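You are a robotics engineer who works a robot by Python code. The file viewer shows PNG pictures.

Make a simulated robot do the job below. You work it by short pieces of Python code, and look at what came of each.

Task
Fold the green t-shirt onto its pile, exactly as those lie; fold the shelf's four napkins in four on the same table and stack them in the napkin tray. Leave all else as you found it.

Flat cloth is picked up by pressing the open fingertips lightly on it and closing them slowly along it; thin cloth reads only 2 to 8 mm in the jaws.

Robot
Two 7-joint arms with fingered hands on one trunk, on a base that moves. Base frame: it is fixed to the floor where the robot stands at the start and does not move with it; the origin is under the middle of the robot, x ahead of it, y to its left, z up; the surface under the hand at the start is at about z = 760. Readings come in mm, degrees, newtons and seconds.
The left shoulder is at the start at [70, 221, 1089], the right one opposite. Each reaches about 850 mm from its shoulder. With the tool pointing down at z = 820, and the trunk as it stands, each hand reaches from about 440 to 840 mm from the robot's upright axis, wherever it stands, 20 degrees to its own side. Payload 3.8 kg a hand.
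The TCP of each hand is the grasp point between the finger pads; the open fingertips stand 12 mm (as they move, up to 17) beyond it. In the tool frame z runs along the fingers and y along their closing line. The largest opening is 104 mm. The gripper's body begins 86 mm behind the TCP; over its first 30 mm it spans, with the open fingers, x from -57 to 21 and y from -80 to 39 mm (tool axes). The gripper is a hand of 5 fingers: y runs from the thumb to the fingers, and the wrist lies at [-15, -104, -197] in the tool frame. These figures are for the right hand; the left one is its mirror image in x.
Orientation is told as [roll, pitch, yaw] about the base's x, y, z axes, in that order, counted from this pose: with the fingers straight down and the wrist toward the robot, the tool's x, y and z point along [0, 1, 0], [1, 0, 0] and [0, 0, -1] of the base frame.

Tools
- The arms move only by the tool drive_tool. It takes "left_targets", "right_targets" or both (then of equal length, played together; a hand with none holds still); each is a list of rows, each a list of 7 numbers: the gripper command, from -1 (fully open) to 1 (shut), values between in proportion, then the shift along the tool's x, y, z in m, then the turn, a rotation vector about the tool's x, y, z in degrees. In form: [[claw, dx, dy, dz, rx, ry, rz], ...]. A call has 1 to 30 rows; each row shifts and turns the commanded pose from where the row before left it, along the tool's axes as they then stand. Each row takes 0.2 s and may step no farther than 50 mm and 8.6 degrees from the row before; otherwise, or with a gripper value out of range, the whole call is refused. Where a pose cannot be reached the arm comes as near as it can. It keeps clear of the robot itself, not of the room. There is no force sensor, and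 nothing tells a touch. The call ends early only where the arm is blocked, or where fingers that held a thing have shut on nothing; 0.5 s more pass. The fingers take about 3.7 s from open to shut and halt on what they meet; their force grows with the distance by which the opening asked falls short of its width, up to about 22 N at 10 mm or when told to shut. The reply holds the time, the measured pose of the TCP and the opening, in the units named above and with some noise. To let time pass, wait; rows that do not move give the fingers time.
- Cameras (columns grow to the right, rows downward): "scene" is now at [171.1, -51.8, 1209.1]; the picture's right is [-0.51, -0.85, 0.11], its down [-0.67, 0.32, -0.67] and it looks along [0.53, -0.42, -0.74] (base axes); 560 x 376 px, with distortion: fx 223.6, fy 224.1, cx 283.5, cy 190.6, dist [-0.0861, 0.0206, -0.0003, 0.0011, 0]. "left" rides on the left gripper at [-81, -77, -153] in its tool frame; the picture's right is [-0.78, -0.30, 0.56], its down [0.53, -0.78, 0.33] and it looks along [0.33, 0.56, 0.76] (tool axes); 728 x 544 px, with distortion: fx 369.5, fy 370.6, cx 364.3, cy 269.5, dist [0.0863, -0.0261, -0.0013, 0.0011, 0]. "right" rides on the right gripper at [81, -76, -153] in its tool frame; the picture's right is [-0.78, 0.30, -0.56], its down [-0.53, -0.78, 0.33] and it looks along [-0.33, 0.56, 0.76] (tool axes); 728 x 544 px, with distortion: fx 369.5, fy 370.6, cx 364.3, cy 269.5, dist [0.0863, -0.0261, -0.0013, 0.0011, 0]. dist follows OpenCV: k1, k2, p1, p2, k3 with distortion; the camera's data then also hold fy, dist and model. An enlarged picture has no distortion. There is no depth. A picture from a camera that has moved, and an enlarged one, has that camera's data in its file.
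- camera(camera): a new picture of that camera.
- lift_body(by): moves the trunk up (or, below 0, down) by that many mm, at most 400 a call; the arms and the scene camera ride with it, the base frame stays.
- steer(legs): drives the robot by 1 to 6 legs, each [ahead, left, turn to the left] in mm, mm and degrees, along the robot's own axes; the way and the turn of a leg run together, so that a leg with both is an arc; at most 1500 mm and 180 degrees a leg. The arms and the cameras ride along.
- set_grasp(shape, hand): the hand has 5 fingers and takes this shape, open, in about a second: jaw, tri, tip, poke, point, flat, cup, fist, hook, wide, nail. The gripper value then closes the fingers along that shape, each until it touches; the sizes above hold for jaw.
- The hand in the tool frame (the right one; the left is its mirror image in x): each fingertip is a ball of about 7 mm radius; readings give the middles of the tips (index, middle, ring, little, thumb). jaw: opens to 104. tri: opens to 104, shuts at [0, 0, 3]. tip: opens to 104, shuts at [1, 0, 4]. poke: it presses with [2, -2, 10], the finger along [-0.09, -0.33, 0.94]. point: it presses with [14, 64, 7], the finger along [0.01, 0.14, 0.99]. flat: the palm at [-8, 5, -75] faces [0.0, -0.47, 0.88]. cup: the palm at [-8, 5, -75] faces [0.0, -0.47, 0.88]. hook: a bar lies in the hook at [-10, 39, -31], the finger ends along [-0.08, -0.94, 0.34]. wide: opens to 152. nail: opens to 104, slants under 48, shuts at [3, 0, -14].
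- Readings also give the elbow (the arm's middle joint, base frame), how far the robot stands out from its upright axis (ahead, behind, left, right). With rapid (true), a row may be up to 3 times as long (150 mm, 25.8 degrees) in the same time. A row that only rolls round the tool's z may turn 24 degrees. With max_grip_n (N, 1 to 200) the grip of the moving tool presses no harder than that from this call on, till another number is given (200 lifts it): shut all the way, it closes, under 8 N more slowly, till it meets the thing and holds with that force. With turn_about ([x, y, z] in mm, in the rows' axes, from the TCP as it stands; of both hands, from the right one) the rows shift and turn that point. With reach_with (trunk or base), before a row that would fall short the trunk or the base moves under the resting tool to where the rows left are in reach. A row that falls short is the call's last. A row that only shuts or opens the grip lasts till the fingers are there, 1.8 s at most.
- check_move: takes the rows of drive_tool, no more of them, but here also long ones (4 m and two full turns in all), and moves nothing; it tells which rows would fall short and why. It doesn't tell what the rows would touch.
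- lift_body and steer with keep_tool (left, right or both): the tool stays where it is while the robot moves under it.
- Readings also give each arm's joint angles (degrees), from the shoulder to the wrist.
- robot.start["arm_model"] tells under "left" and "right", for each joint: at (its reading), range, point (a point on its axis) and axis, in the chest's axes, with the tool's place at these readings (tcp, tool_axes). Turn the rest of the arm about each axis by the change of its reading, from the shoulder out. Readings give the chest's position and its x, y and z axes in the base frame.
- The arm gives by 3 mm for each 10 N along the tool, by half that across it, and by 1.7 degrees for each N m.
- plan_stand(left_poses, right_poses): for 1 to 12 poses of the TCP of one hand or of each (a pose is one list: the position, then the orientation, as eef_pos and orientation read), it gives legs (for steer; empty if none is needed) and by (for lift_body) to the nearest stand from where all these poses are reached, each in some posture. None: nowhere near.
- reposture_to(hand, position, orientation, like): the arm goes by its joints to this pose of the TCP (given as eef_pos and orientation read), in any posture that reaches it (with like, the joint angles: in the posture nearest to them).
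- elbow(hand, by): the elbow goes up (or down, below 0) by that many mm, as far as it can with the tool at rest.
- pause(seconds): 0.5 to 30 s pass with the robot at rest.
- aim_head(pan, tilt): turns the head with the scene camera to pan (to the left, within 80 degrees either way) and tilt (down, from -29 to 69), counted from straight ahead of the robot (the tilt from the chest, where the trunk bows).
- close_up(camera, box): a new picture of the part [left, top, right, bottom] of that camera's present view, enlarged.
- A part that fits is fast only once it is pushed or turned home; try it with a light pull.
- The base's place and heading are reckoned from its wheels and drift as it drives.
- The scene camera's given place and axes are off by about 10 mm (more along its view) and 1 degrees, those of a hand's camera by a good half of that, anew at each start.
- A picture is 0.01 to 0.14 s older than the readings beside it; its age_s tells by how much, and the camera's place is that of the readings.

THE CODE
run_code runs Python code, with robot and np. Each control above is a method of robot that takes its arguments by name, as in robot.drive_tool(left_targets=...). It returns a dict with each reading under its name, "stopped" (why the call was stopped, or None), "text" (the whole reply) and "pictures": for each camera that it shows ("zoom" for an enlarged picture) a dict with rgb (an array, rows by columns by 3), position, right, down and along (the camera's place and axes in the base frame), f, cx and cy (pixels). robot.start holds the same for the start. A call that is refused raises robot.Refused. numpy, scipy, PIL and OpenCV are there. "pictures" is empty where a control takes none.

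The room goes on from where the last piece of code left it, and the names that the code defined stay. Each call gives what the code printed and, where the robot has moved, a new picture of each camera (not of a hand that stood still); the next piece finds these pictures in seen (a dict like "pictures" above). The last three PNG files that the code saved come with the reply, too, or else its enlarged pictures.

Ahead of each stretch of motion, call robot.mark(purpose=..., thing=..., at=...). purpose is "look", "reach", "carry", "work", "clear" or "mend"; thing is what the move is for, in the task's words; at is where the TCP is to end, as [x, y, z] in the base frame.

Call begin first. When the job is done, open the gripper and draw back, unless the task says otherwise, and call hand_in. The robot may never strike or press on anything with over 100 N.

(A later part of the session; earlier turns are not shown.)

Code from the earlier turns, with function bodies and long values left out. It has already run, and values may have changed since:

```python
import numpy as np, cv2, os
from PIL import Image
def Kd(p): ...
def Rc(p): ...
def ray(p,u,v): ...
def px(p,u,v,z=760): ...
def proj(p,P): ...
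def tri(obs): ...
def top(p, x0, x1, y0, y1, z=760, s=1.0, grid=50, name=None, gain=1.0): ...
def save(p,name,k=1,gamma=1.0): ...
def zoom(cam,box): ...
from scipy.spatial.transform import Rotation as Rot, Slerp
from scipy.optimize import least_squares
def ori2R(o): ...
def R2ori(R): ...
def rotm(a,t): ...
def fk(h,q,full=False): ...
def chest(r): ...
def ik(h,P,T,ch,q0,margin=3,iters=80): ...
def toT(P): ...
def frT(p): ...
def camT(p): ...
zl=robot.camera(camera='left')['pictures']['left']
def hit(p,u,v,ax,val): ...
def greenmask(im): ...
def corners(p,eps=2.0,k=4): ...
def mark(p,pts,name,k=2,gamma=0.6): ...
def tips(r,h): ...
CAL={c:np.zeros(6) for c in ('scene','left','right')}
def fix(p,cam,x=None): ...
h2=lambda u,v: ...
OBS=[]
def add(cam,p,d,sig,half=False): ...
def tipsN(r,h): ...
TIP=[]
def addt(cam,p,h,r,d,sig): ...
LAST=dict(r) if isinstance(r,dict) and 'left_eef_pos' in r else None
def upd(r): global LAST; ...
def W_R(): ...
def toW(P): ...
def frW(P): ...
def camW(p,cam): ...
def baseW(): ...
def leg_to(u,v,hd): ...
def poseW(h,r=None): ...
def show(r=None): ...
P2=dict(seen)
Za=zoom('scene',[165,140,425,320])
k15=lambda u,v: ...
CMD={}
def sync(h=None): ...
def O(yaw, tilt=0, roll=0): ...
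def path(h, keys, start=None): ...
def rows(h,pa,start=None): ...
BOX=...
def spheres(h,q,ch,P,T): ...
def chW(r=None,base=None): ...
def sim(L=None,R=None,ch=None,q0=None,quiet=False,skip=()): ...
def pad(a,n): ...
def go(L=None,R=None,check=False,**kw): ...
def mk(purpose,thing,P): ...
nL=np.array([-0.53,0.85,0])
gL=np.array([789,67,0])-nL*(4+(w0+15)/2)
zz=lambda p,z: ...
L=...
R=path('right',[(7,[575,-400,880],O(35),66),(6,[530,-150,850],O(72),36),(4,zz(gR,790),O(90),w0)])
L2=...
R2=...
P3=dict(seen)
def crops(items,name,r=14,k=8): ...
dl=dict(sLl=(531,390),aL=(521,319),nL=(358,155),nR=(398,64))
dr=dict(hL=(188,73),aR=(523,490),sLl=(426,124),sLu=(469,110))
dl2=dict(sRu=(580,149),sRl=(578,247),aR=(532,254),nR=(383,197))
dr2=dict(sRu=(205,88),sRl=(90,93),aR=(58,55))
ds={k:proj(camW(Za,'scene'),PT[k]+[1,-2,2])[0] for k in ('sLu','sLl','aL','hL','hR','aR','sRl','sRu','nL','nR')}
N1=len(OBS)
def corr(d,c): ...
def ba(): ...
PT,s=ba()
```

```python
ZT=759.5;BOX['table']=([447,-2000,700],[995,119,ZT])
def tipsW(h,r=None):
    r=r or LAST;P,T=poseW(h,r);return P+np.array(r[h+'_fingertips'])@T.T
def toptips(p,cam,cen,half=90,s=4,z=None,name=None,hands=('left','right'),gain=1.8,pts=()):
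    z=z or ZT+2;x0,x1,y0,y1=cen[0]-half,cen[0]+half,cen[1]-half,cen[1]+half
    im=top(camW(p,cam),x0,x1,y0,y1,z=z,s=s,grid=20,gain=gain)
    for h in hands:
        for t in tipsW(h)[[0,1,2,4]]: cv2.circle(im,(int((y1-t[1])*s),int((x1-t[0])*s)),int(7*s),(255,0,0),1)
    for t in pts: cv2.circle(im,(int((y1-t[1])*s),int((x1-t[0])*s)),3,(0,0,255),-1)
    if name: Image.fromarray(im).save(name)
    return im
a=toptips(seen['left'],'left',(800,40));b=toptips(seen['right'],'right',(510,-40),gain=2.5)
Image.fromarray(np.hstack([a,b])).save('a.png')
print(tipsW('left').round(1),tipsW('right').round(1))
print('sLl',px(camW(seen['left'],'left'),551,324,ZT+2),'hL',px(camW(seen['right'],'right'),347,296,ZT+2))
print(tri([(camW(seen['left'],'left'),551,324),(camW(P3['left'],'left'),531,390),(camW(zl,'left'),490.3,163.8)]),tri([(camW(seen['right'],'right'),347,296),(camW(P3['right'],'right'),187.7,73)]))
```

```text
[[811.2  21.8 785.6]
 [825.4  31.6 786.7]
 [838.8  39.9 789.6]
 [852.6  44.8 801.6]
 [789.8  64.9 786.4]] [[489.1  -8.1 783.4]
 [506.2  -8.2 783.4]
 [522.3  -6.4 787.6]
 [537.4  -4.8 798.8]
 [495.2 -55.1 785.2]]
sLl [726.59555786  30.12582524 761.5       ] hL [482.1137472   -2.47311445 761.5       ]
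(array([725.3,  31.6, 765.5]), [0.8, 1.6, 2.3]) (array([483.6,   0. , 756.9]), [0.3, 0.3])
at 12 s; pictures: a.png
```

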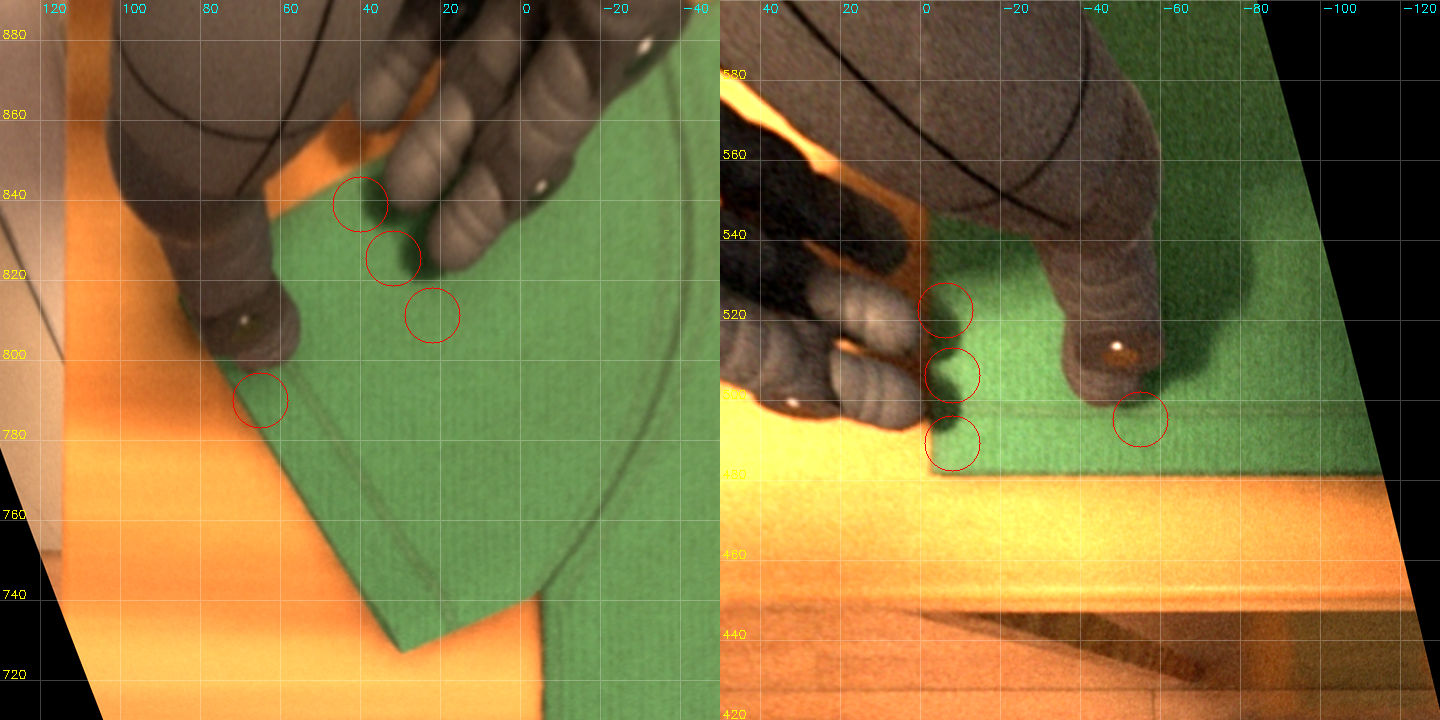

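```python
sync()
gL=np.array([804,42.5,0]);gR=np.array([496,-31,0])
mk('reach','green t-shirt',zz(gL,770))
go(path('left',[(2,zz(gL,777),O(-57),None),(2,zz(gL,771),None,None)]),path('right',[(2,zz(gR,777),O(90),None),(2,zz(gR,771),None,None)]))
print(LAST['left_fingertips'],LAST['right_fingertips'])
```

```text
left at [804.2  42.8 771.3] off [0.2 0.3 0.3] 0.4 w 32.8
right at [496.7 -31.8 773.7] off [ 0.7 -0.8  2.7] 0.2 w 31.2
[[-6.0, 23.1, 3.9], [11.3, 22.7, 2.8], [27.1, 23.1, -0.1], [41.3, 26.5, -12.1], [-0.2, -24.7, 3.5]] [[6.1, 21.1, 4.0], [-11.1, 22.7, 4.3], [-27.2, 18.9, -0.1], [-42.4, 21.1, -12.3], [0.1, -21.1, 3.4]]
at 14 s; pictures: scene, right, left
```

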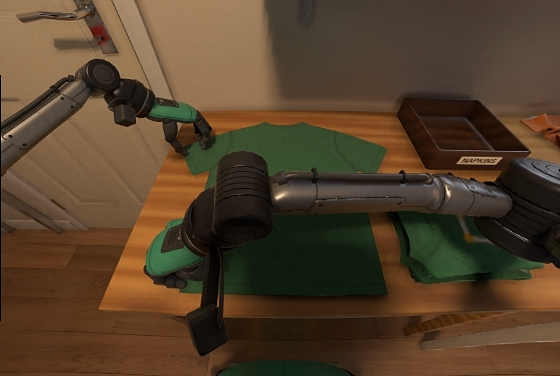

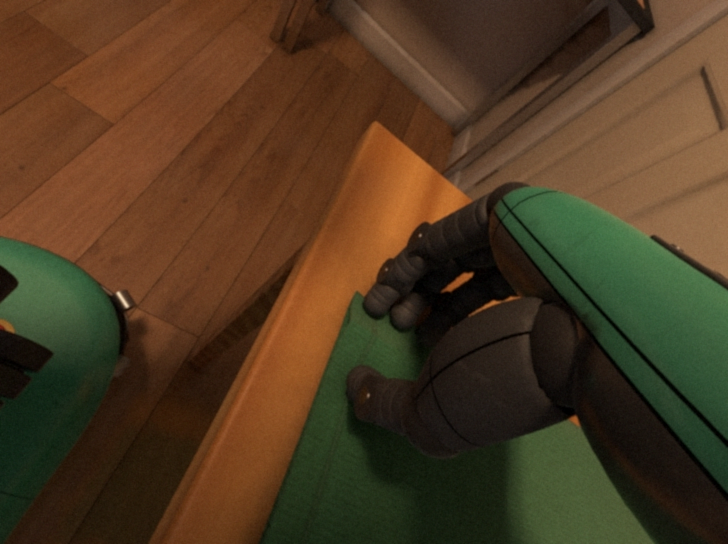

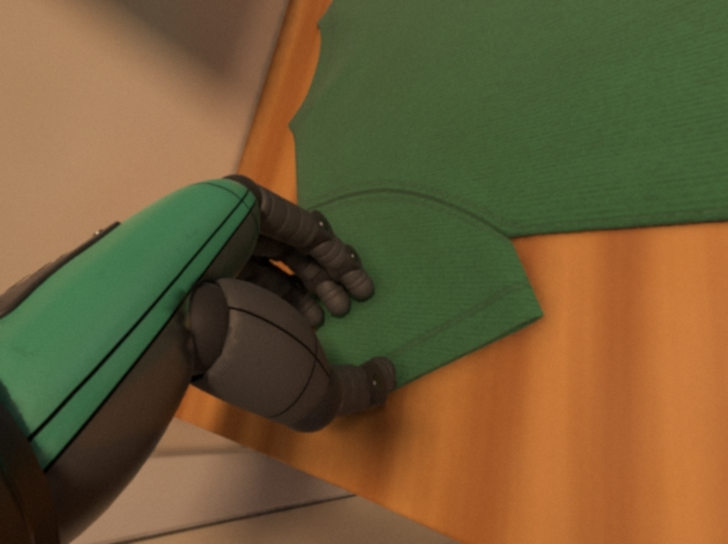

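```python
go(path('left',[(1,zz(gL,768),None,None)]),path('right',[(1,zz(gR,770),None,None)]))
print(LAST['left_fingertips'],LAST['right_fingertips'])
def hz(h,name=None):
    z=zoom(h,[250,230,490,430]);im=(255*(z['rgb']/255.)**0.55).astype(np.uint8)
    if name: Image.fromarray(im).save(name)
    return im
def hz2(name='a.png'): Image.fromarray(np.hstack([hz('left'),hz('right')])).save(name)
hz2()
```

```text
left at [804.   42.8 770.6] off [-0.   0.3  2.6] 0.5 w 32.8
right at [496.7 -31.6 773.6] off [ 0.7 -0.6  3.6] 0.1 w 28.0
[[-6.0, 23.1, 3.9], [11.3, 22.7, 2.8], [27.1, 23.1, -0.1], [41.3, 26.5, -12.1], [-0.2, -24.7, 3.5]] [[5.9, 20.4, 4.5], [-11.0, 19.3, 2.7], [-25.8, 15.8, -0.1], [-41.5, 17.1, -11.5], [-0.5, -21.3, 2.9]]
at 14 s; pictures: scene, a.png
```

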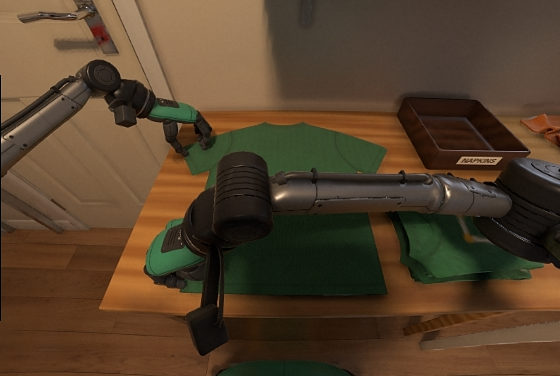

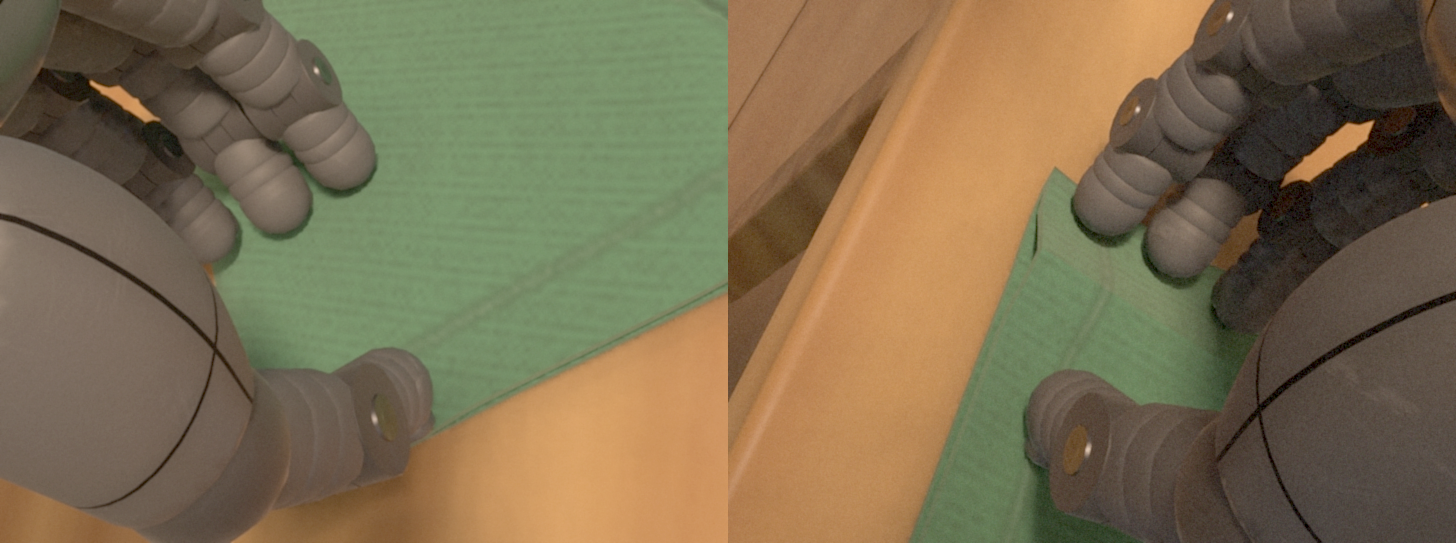

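```python
mk('work','green t-shirt',zz(gL-nL*14,769))
CMD['right'][2]=28
Lc=path('left',[(7,zz(gL-nL*14,768.5),None,4)])+path('left',[(3,None,None,None)],start=[np.array(zz(gL-nL*14,768.5)),CMD['left'][1],0])
Rc_=path('right',[(6,zz(gR+[0,-12,0],770.5),None,4)])+path('right',[(4,None,None,None)],start=[np.array(zz(gR+[0,-12,0],770.5)),CMD['right'][1],0])
go(Lc,Rc_);print(LAST['left_fingertips'],LAST['right_fingertips']);hz2()
```

```text
left at [811.7  30.5 770.3] off [ 0.3 -0.1  1.8] 0.5 w 6.6
right at [496.1 -43.4 773.5] off [ 0.1 -0.4  3. ] 0.3 w 6.0
[[-7.5, 12.4, 2.9], [10.0, 8.5, 3.3], [27.6, 5.7, 0.3], [43.6, 7.8, -11.8], [-1.9, 0.0, -0.9]] [[5.2, 10.6, 3.9], [-10.3, 9.8, 3.4], [-27.0, 5.2, 1.5], [-42.9, 6.7, -12.3], [1.1, -2.1, 0.2]]
at 17 s; pictures: scene, right, left, a.png
```

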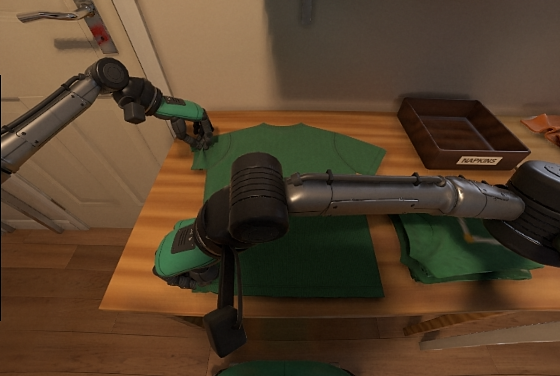

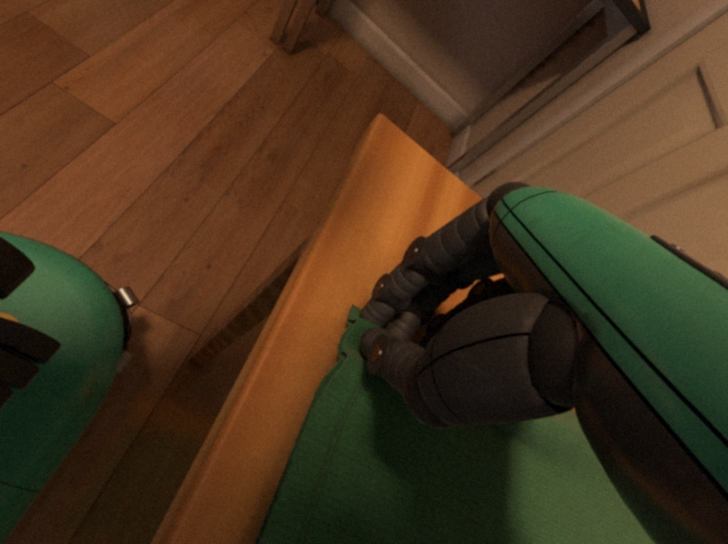

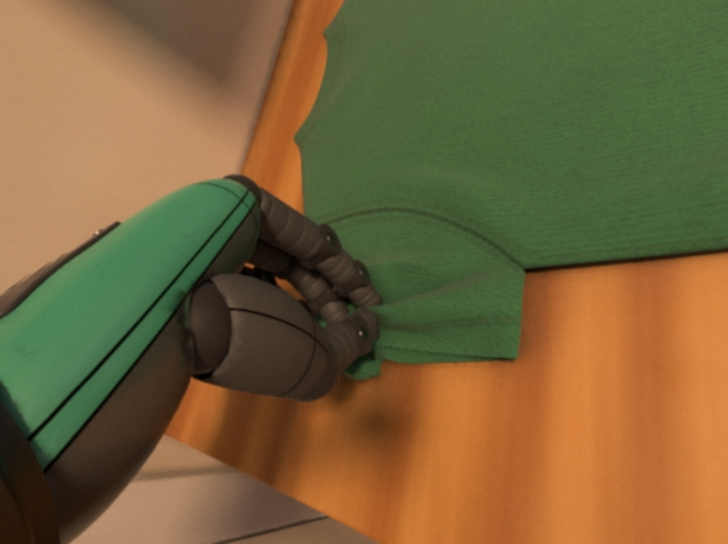

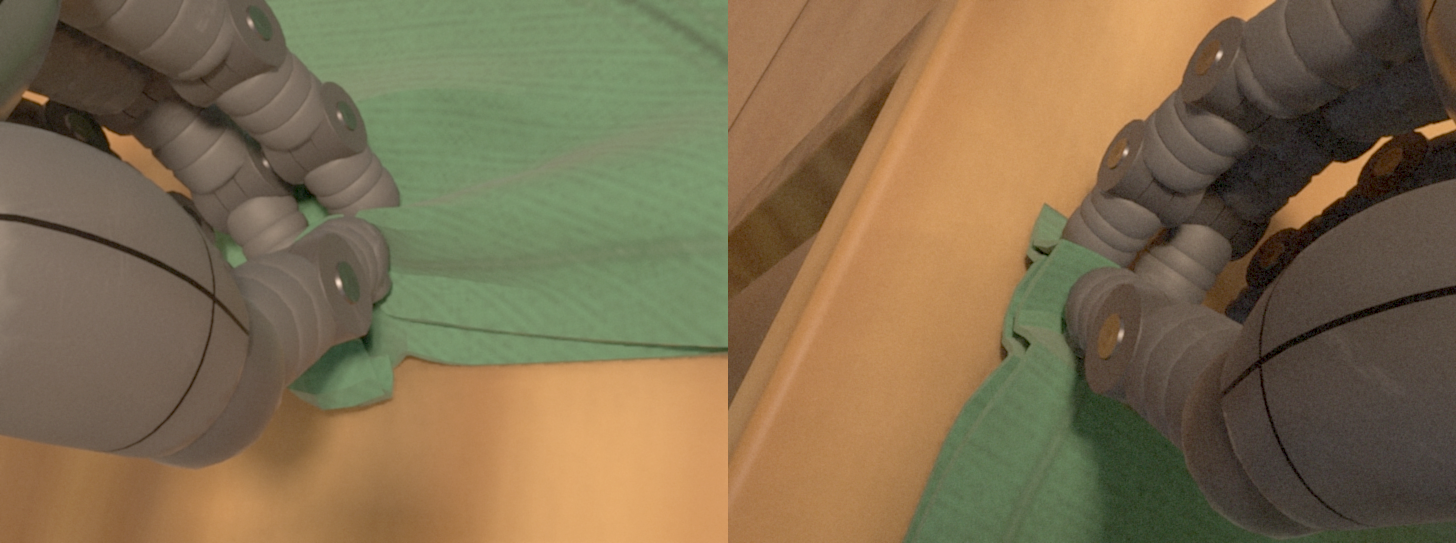

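```python
def stop(name='a.png',box=(430,1010,-520,130),s=1.6,z=None,gain=1.6,grid=50):
    p=robot.camera(camera='scene')['pictures']['scene'];c=camW(p,'scene');z=z or ZT+3
    uv=proj(c,[[u,v,z] for u in np.linspace(box[0],box[1],5) for v in np.linspace(box[2],box[3],5)]);uv=uv[uv[:,0]>-1e3]
    b=[max(0,uv[:,0].min()-3),max(0,uv[:,1].min()-3),min(560,uv[:,0].max()+3),min(376,uv[:,1].max()+3)]
    zp=zoom('scene',b);top(camW(zp,'scene'),*box,z=z,s=s,name=name,gain=gain,grid=grid);return camW(zp,'scene')
stop('a.png')
L=path('left',[(3,[812,15,810],None,None),(4,[810,-70,865],O(-57,5),None)])
R=path('right',[(3,[497,-50,788],None,None),(4,[498,-72,803],O(90,10),None)])
sim(L,R)
mk('work','green t-shirt',[810,-70,865])
go(L,R);hz2('b.png');print('elbows',toW(LAST['left_elbow']).round(),toW(LAST['right_elbow']).round())
```

```text
ik {'left': (np.float64(0.2), 2), 'right': (np.float64(0.1), 1)} near {} {'left': [88, 39, -56, 84, 86, -69, -19], 'right': [85, 34, -78, 129, 73, -54, 2]}
left at [809.2 -70.1 865.3] off [-0.8 -0.1  0.3] 0.3 w 2.6
right at [498.5 -72.9 804.3] off [ 0.5 -0.9  1.3] 0.3 w 4.4
elbows [491. 210. 954.] [ 496. -534.  923.]
at 20 s; pictures: scene, right, left, a.png, b.png
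```

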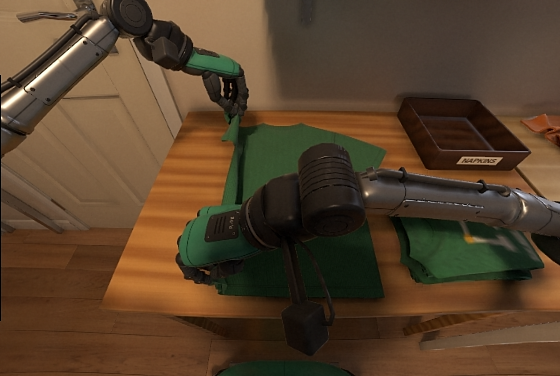

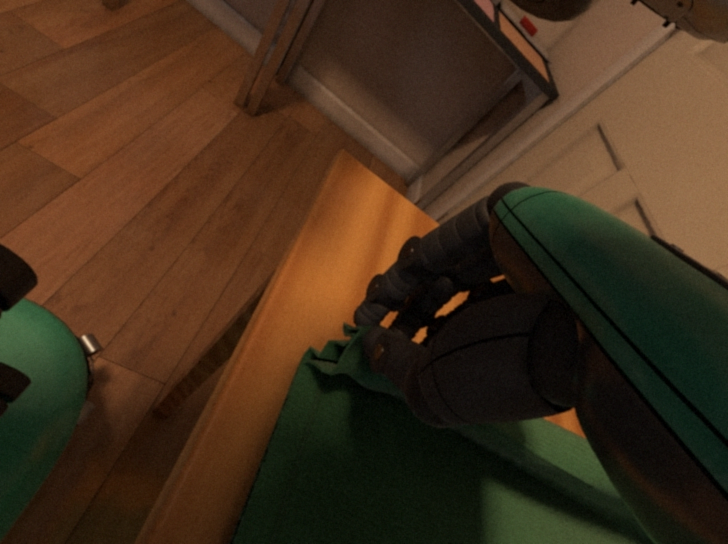

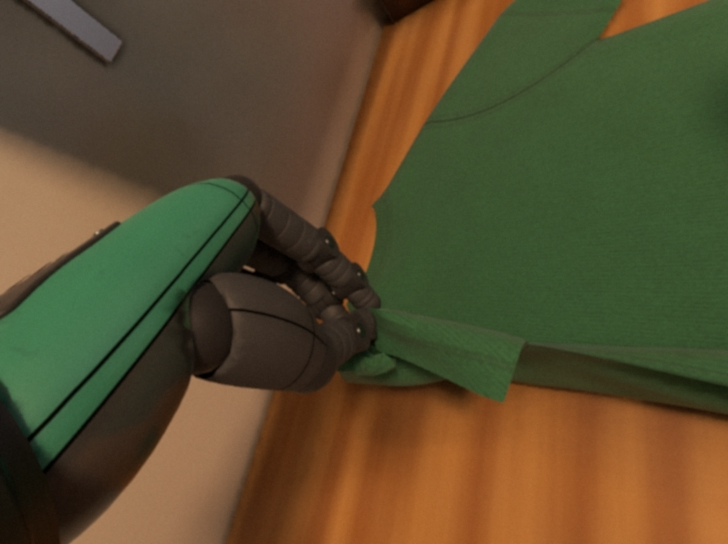

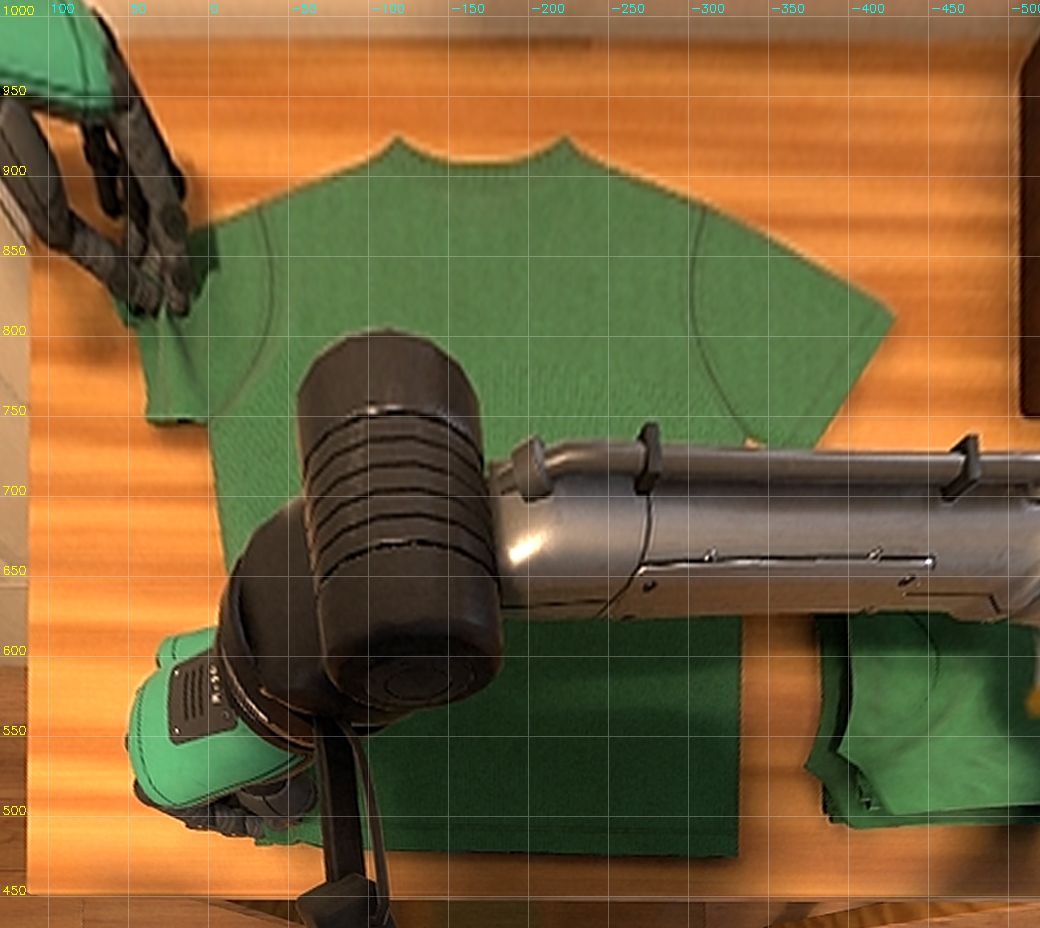

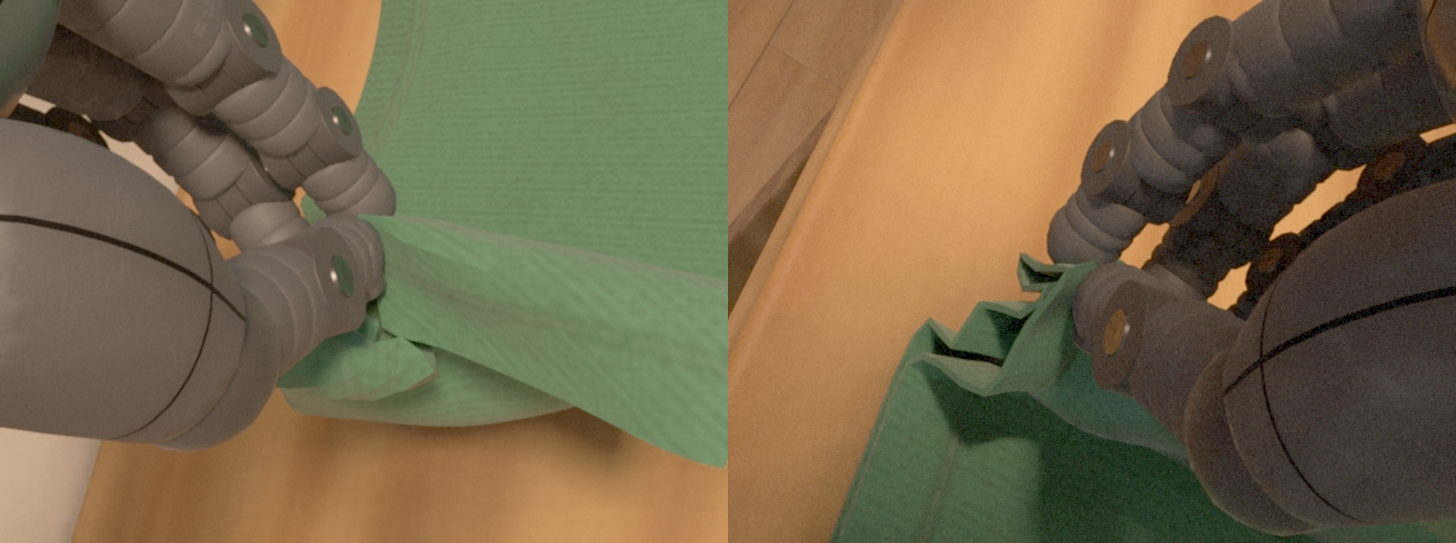

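```python
L=path('left',[(4,[810,-135,830],O(-62,0),None),(4,[812,-172,790],O(-70,-22),None)])
R=path('right',[(4,[498,-92,796],O(90,20),None),(4,[497,-103,786],O(90,30),None)])
sim(L,R)
mk('work','green t-shirt',[812,-172,790])
go(L,R);hz2('b.png');print('elbows',toW(LAST['left_elbow']).round(),toW(LAST['right_elbow']).round())
stop('a.png')
```

```text
ik {'left': (np.float64(0.1), 7), 'right': (np.float64(0.1), 7)} near {('left', 'shelf'): (22, 5, 'wrist'), ('left', 'sideL'): (22, 5, 'wrist'), ('right', 'table'): (31, 7, 'hand4')} {'left': [99, 4, -72, 46, 79, -84, -30], 'right': [70, 52, -76, 134, 85, -29, -25]}
left at [ 811.4 -171.9  790.3] off [-0.6  0.1  0.3] 0.3 w 0.6
right at [ 497.4 -103.6  786.1] off [ 0.4 -0.6  0.1] 0.3 w 4.2
elbows [547.  44. 984.] [ 420. -609.  903.]
at 22 s; pictures: scene, right, left, b.png, a.png
```

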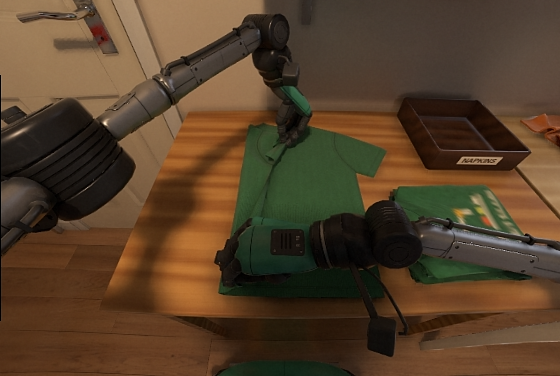

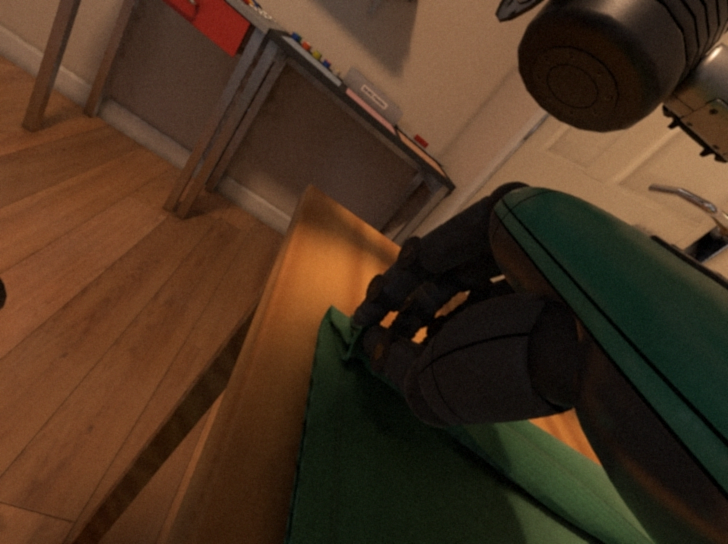

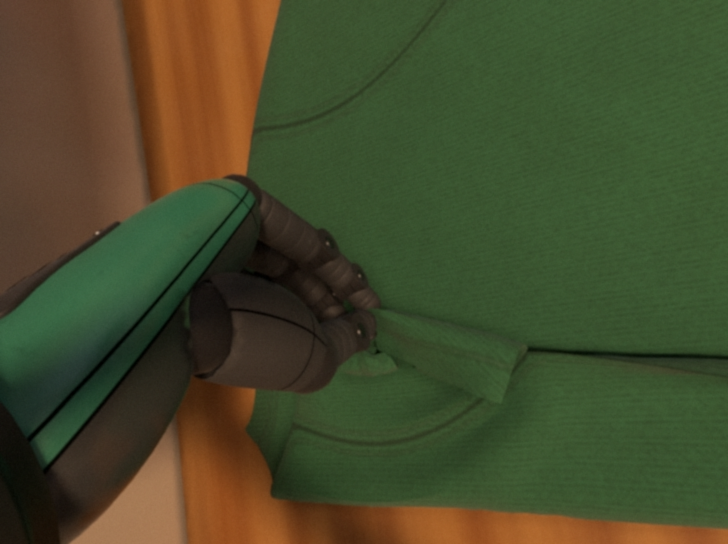

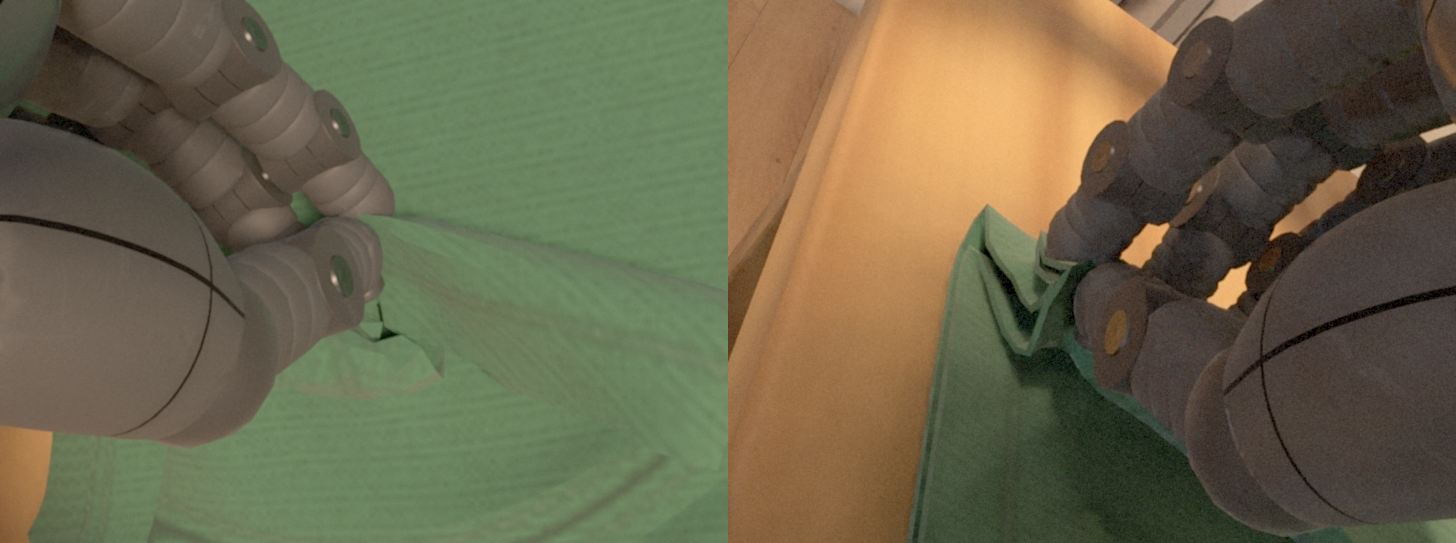

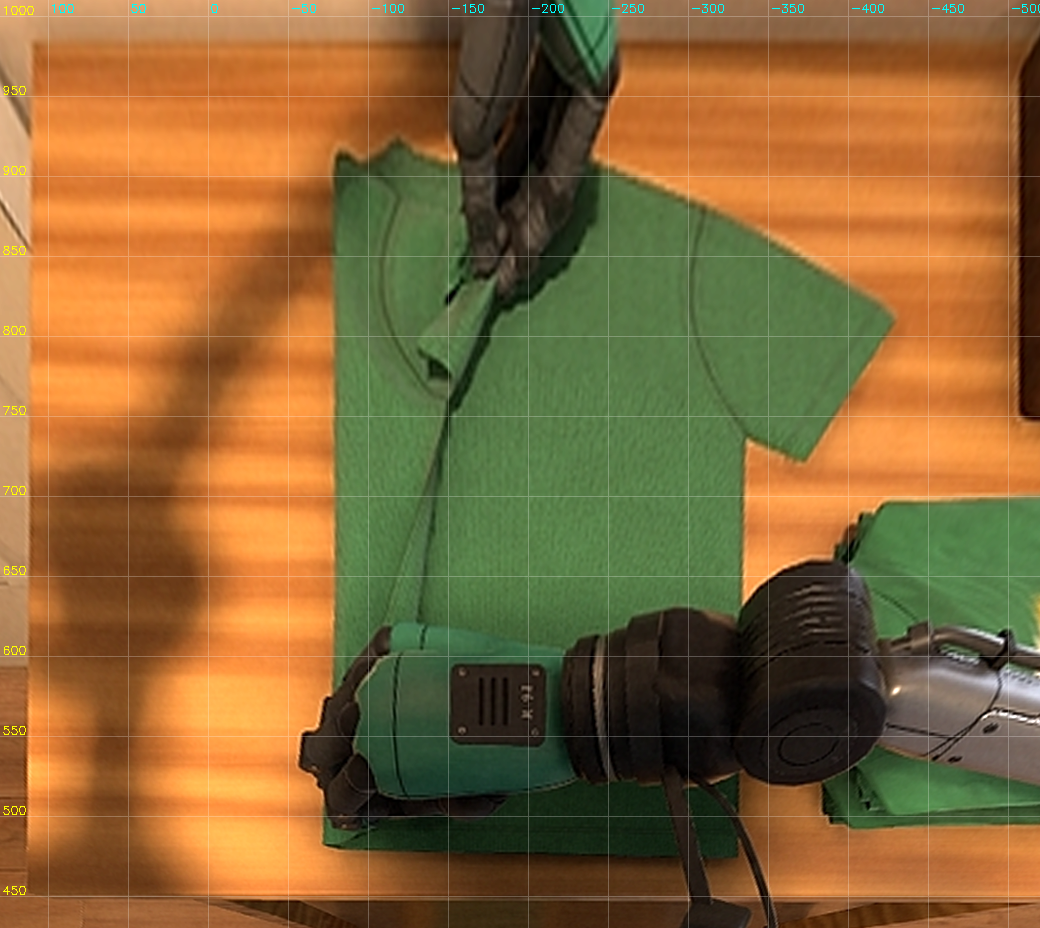

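```python
L=path('left',[(4,[811,-175,781],O(-75,4),0),(4,[808,-186,779],O(-78,8),22),(5,[790,-228,779],O(-80,8),26),(3,[780,-240,815],None,32)])
R=path('right',[(5,[497,-106,784],O(90,-4),0),(3,[497,-117,782],O(90,-8),18),(5,[497,-152,782],O(90,-8),26),(3,[500,-165,815],None,32)])
sim(L,R)
mk('clear','green t-shirt',[780,-240,815])
go(L,R);hz2('b.png');print('elbows',toW(LAST['left_elbow']).round(),toW(LAST['right_elbow']).round())
stop('a.png')
```

```text
ik {'left': (np.float64(0.2), 14), 'right': (np.float64(0.1), 13)} near {} {'left': [87, 17, -61, 71, 88, -66, -36], 'right': [95, 41, -77, 133, 85, -71, 1]}
left at [ 778.7 -239.3  814.9] off [-1.3  0.7 -0.1] 0.2 w 31.8
right at [ 500.3 -166.2  815.1] off [ 0.3 -1.2  0.1] 0.3 w 32.4
elbows [529. 107. 929.] [ 488. -566.  967.]
at 26 s; pictures: scene, right, left, b.png, a.png
```

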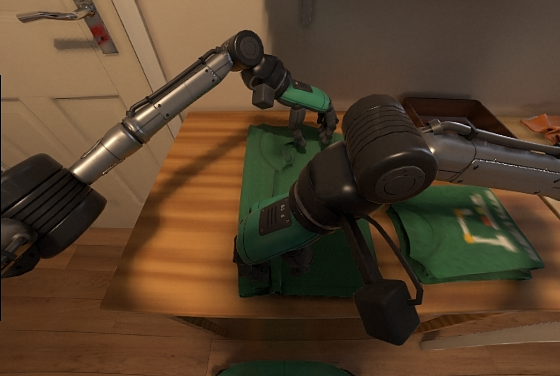

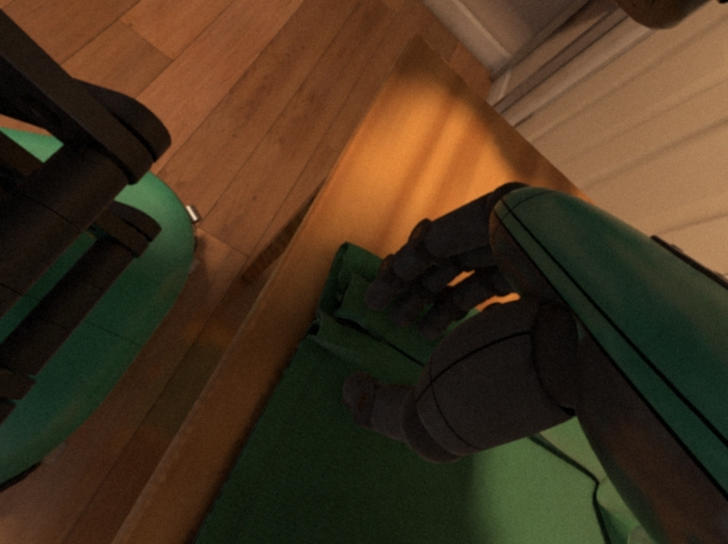

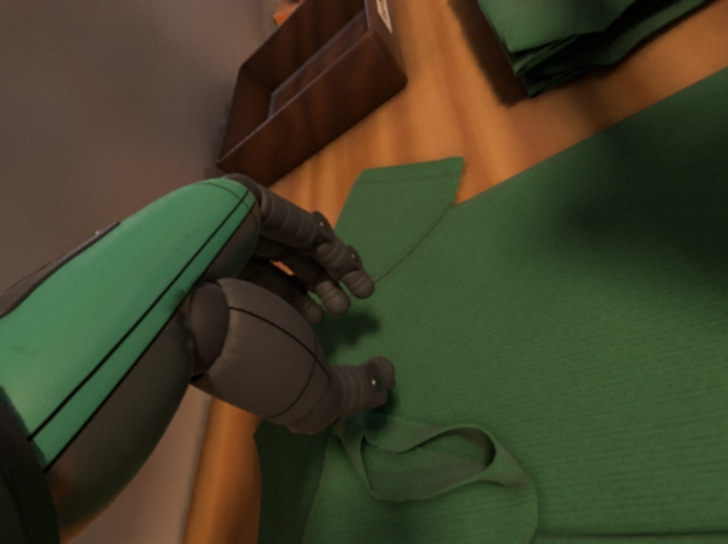

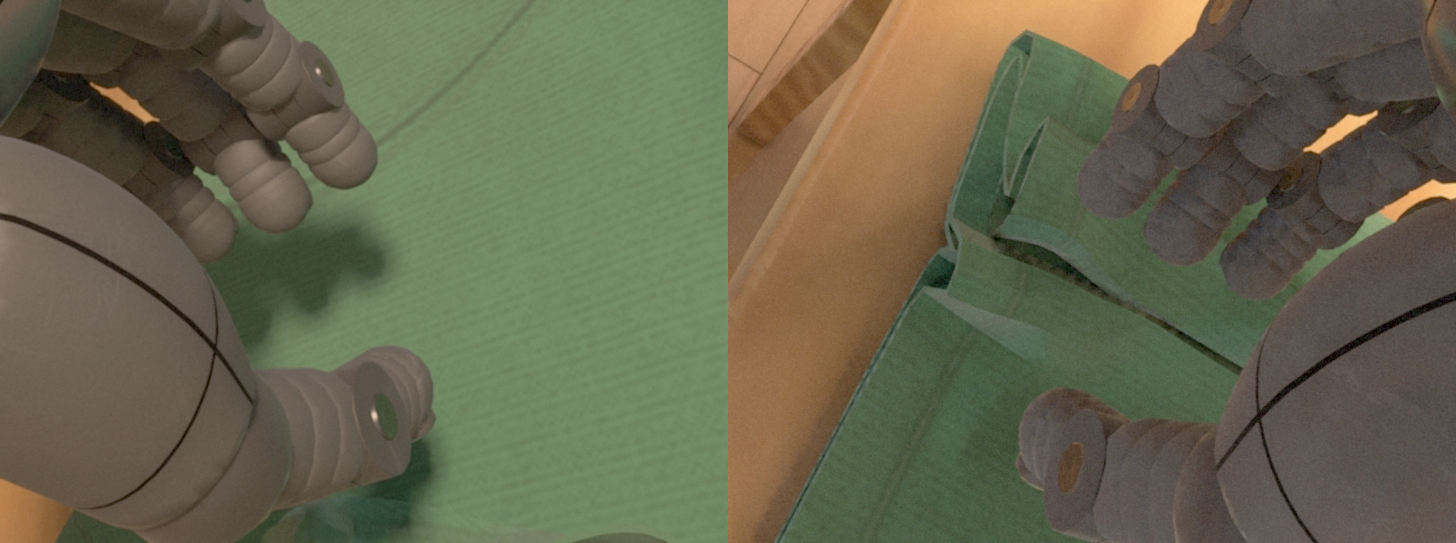

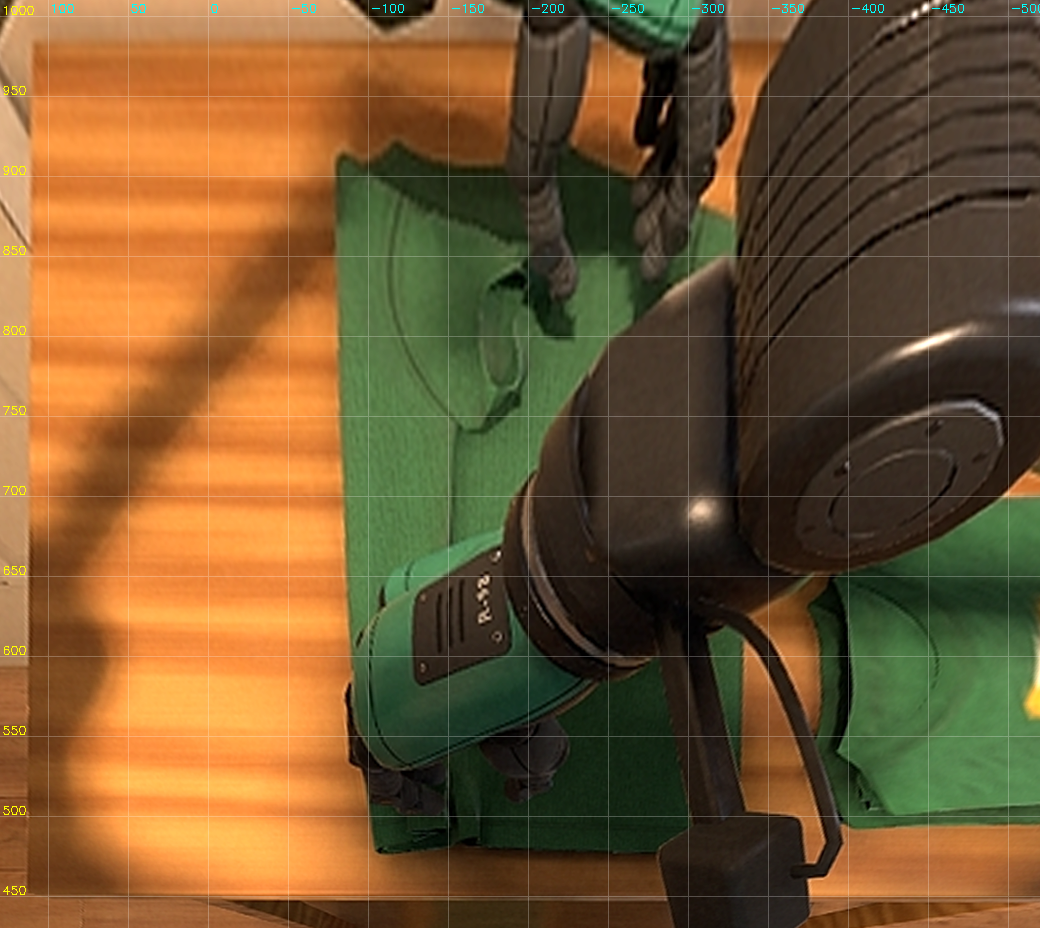

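```python
z=zoom('right',[280,225,420,375]);save(z,'a.png',1.6,0.5)
z=zoom('left',[240,380,560,544]);save(z,'b.png',1.6,0.6)
toptips(seen['right'],'right',(530,-150),half=90,s=5,z=765,name='c.png',gain=3,hands=('right',))
```

```text
at 26 s; pictures: a.png, b.png, c.png
```

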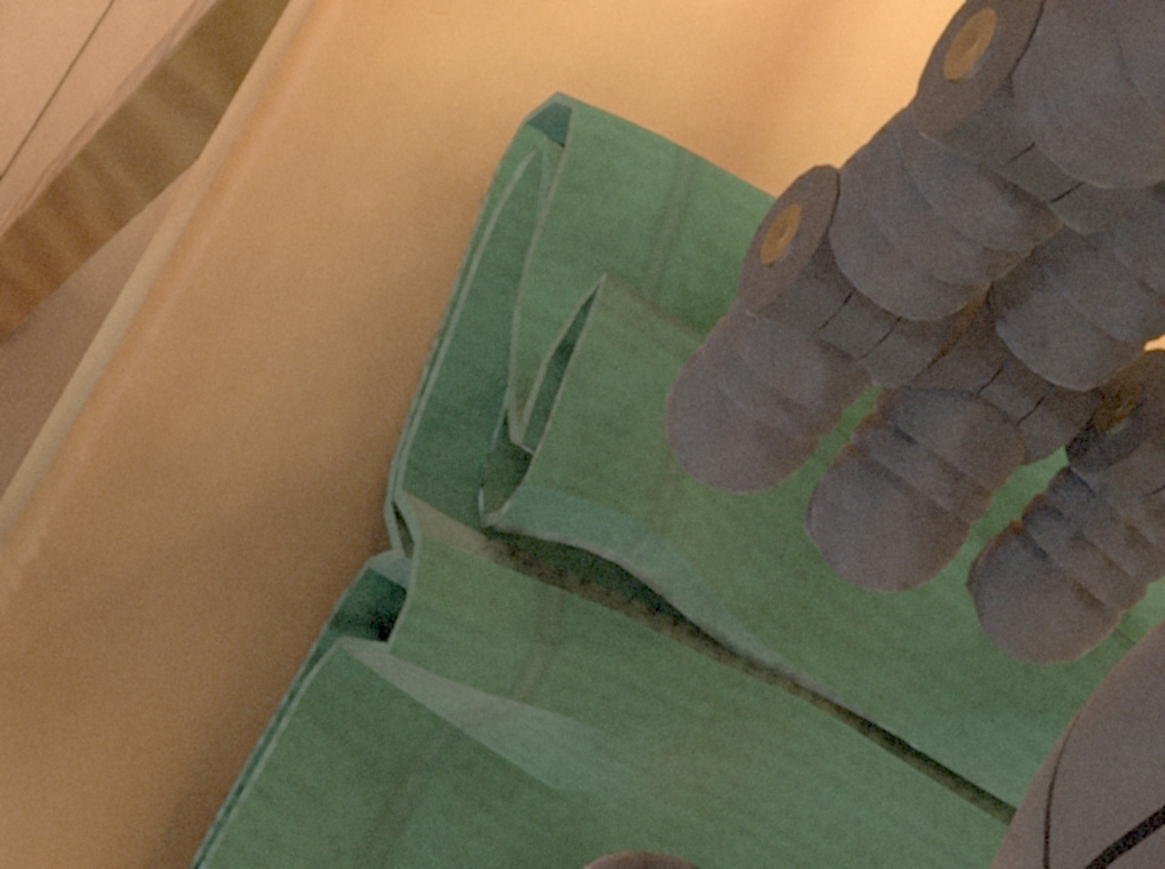

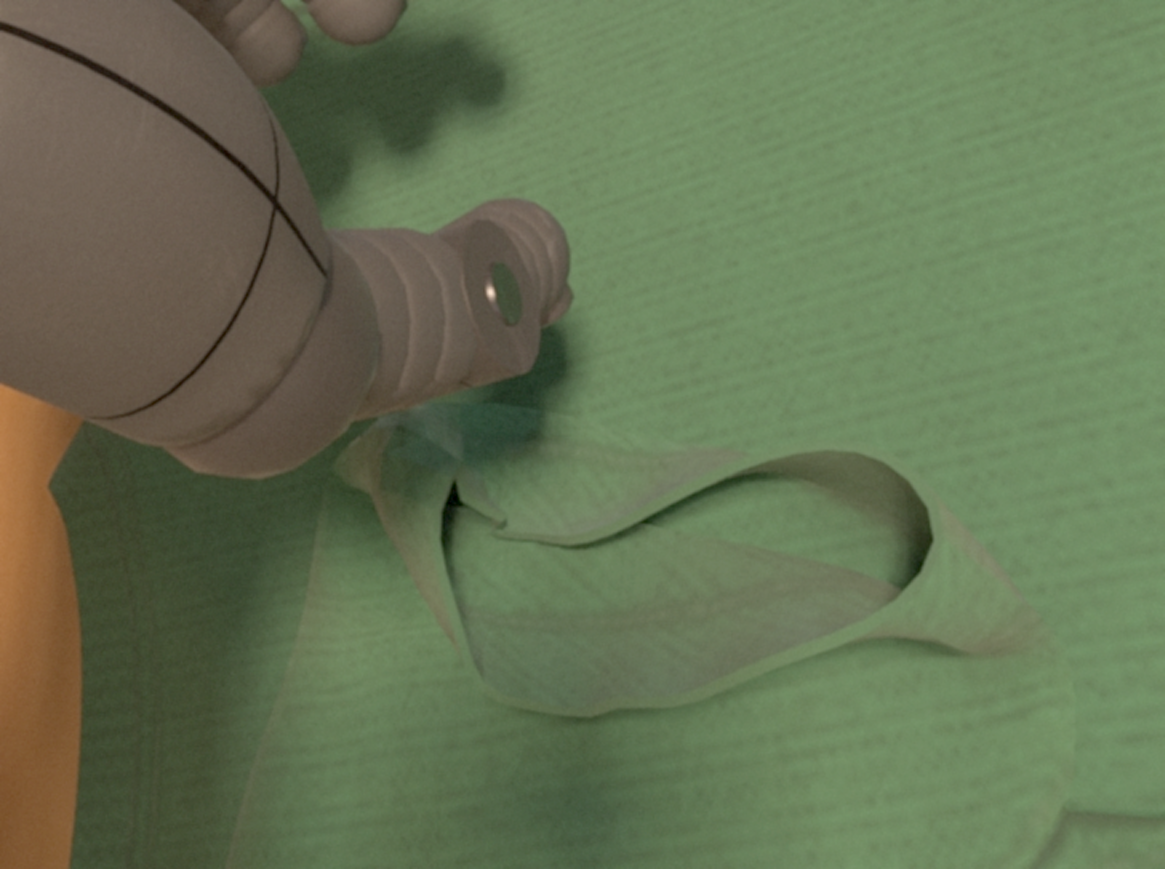

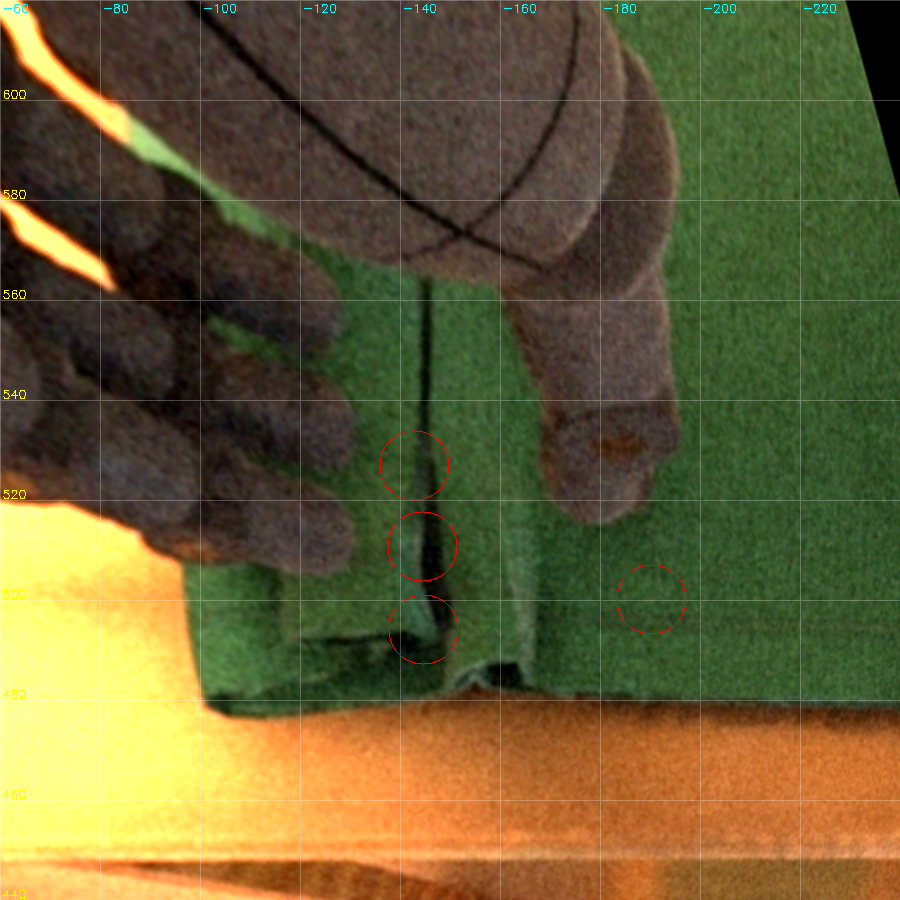

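```python
z=zoom('left',[240,330,600,544]);a=toptips(z,'left',(790,-180),half=80,s=4,z=770,gain=1.8,hands=())
z2=zoom('scene',[240,110,340,190]);b=toptips(z2,'scene',(790,-180),half=80,s=4,z=770,gain=1.8,hands=())
Image.fromarray(np.hstack([a,b])).save('a.png');save(z2,'b.png',2,0.6)
```

```text
at 26 s; pictures: a.png, b.png
```

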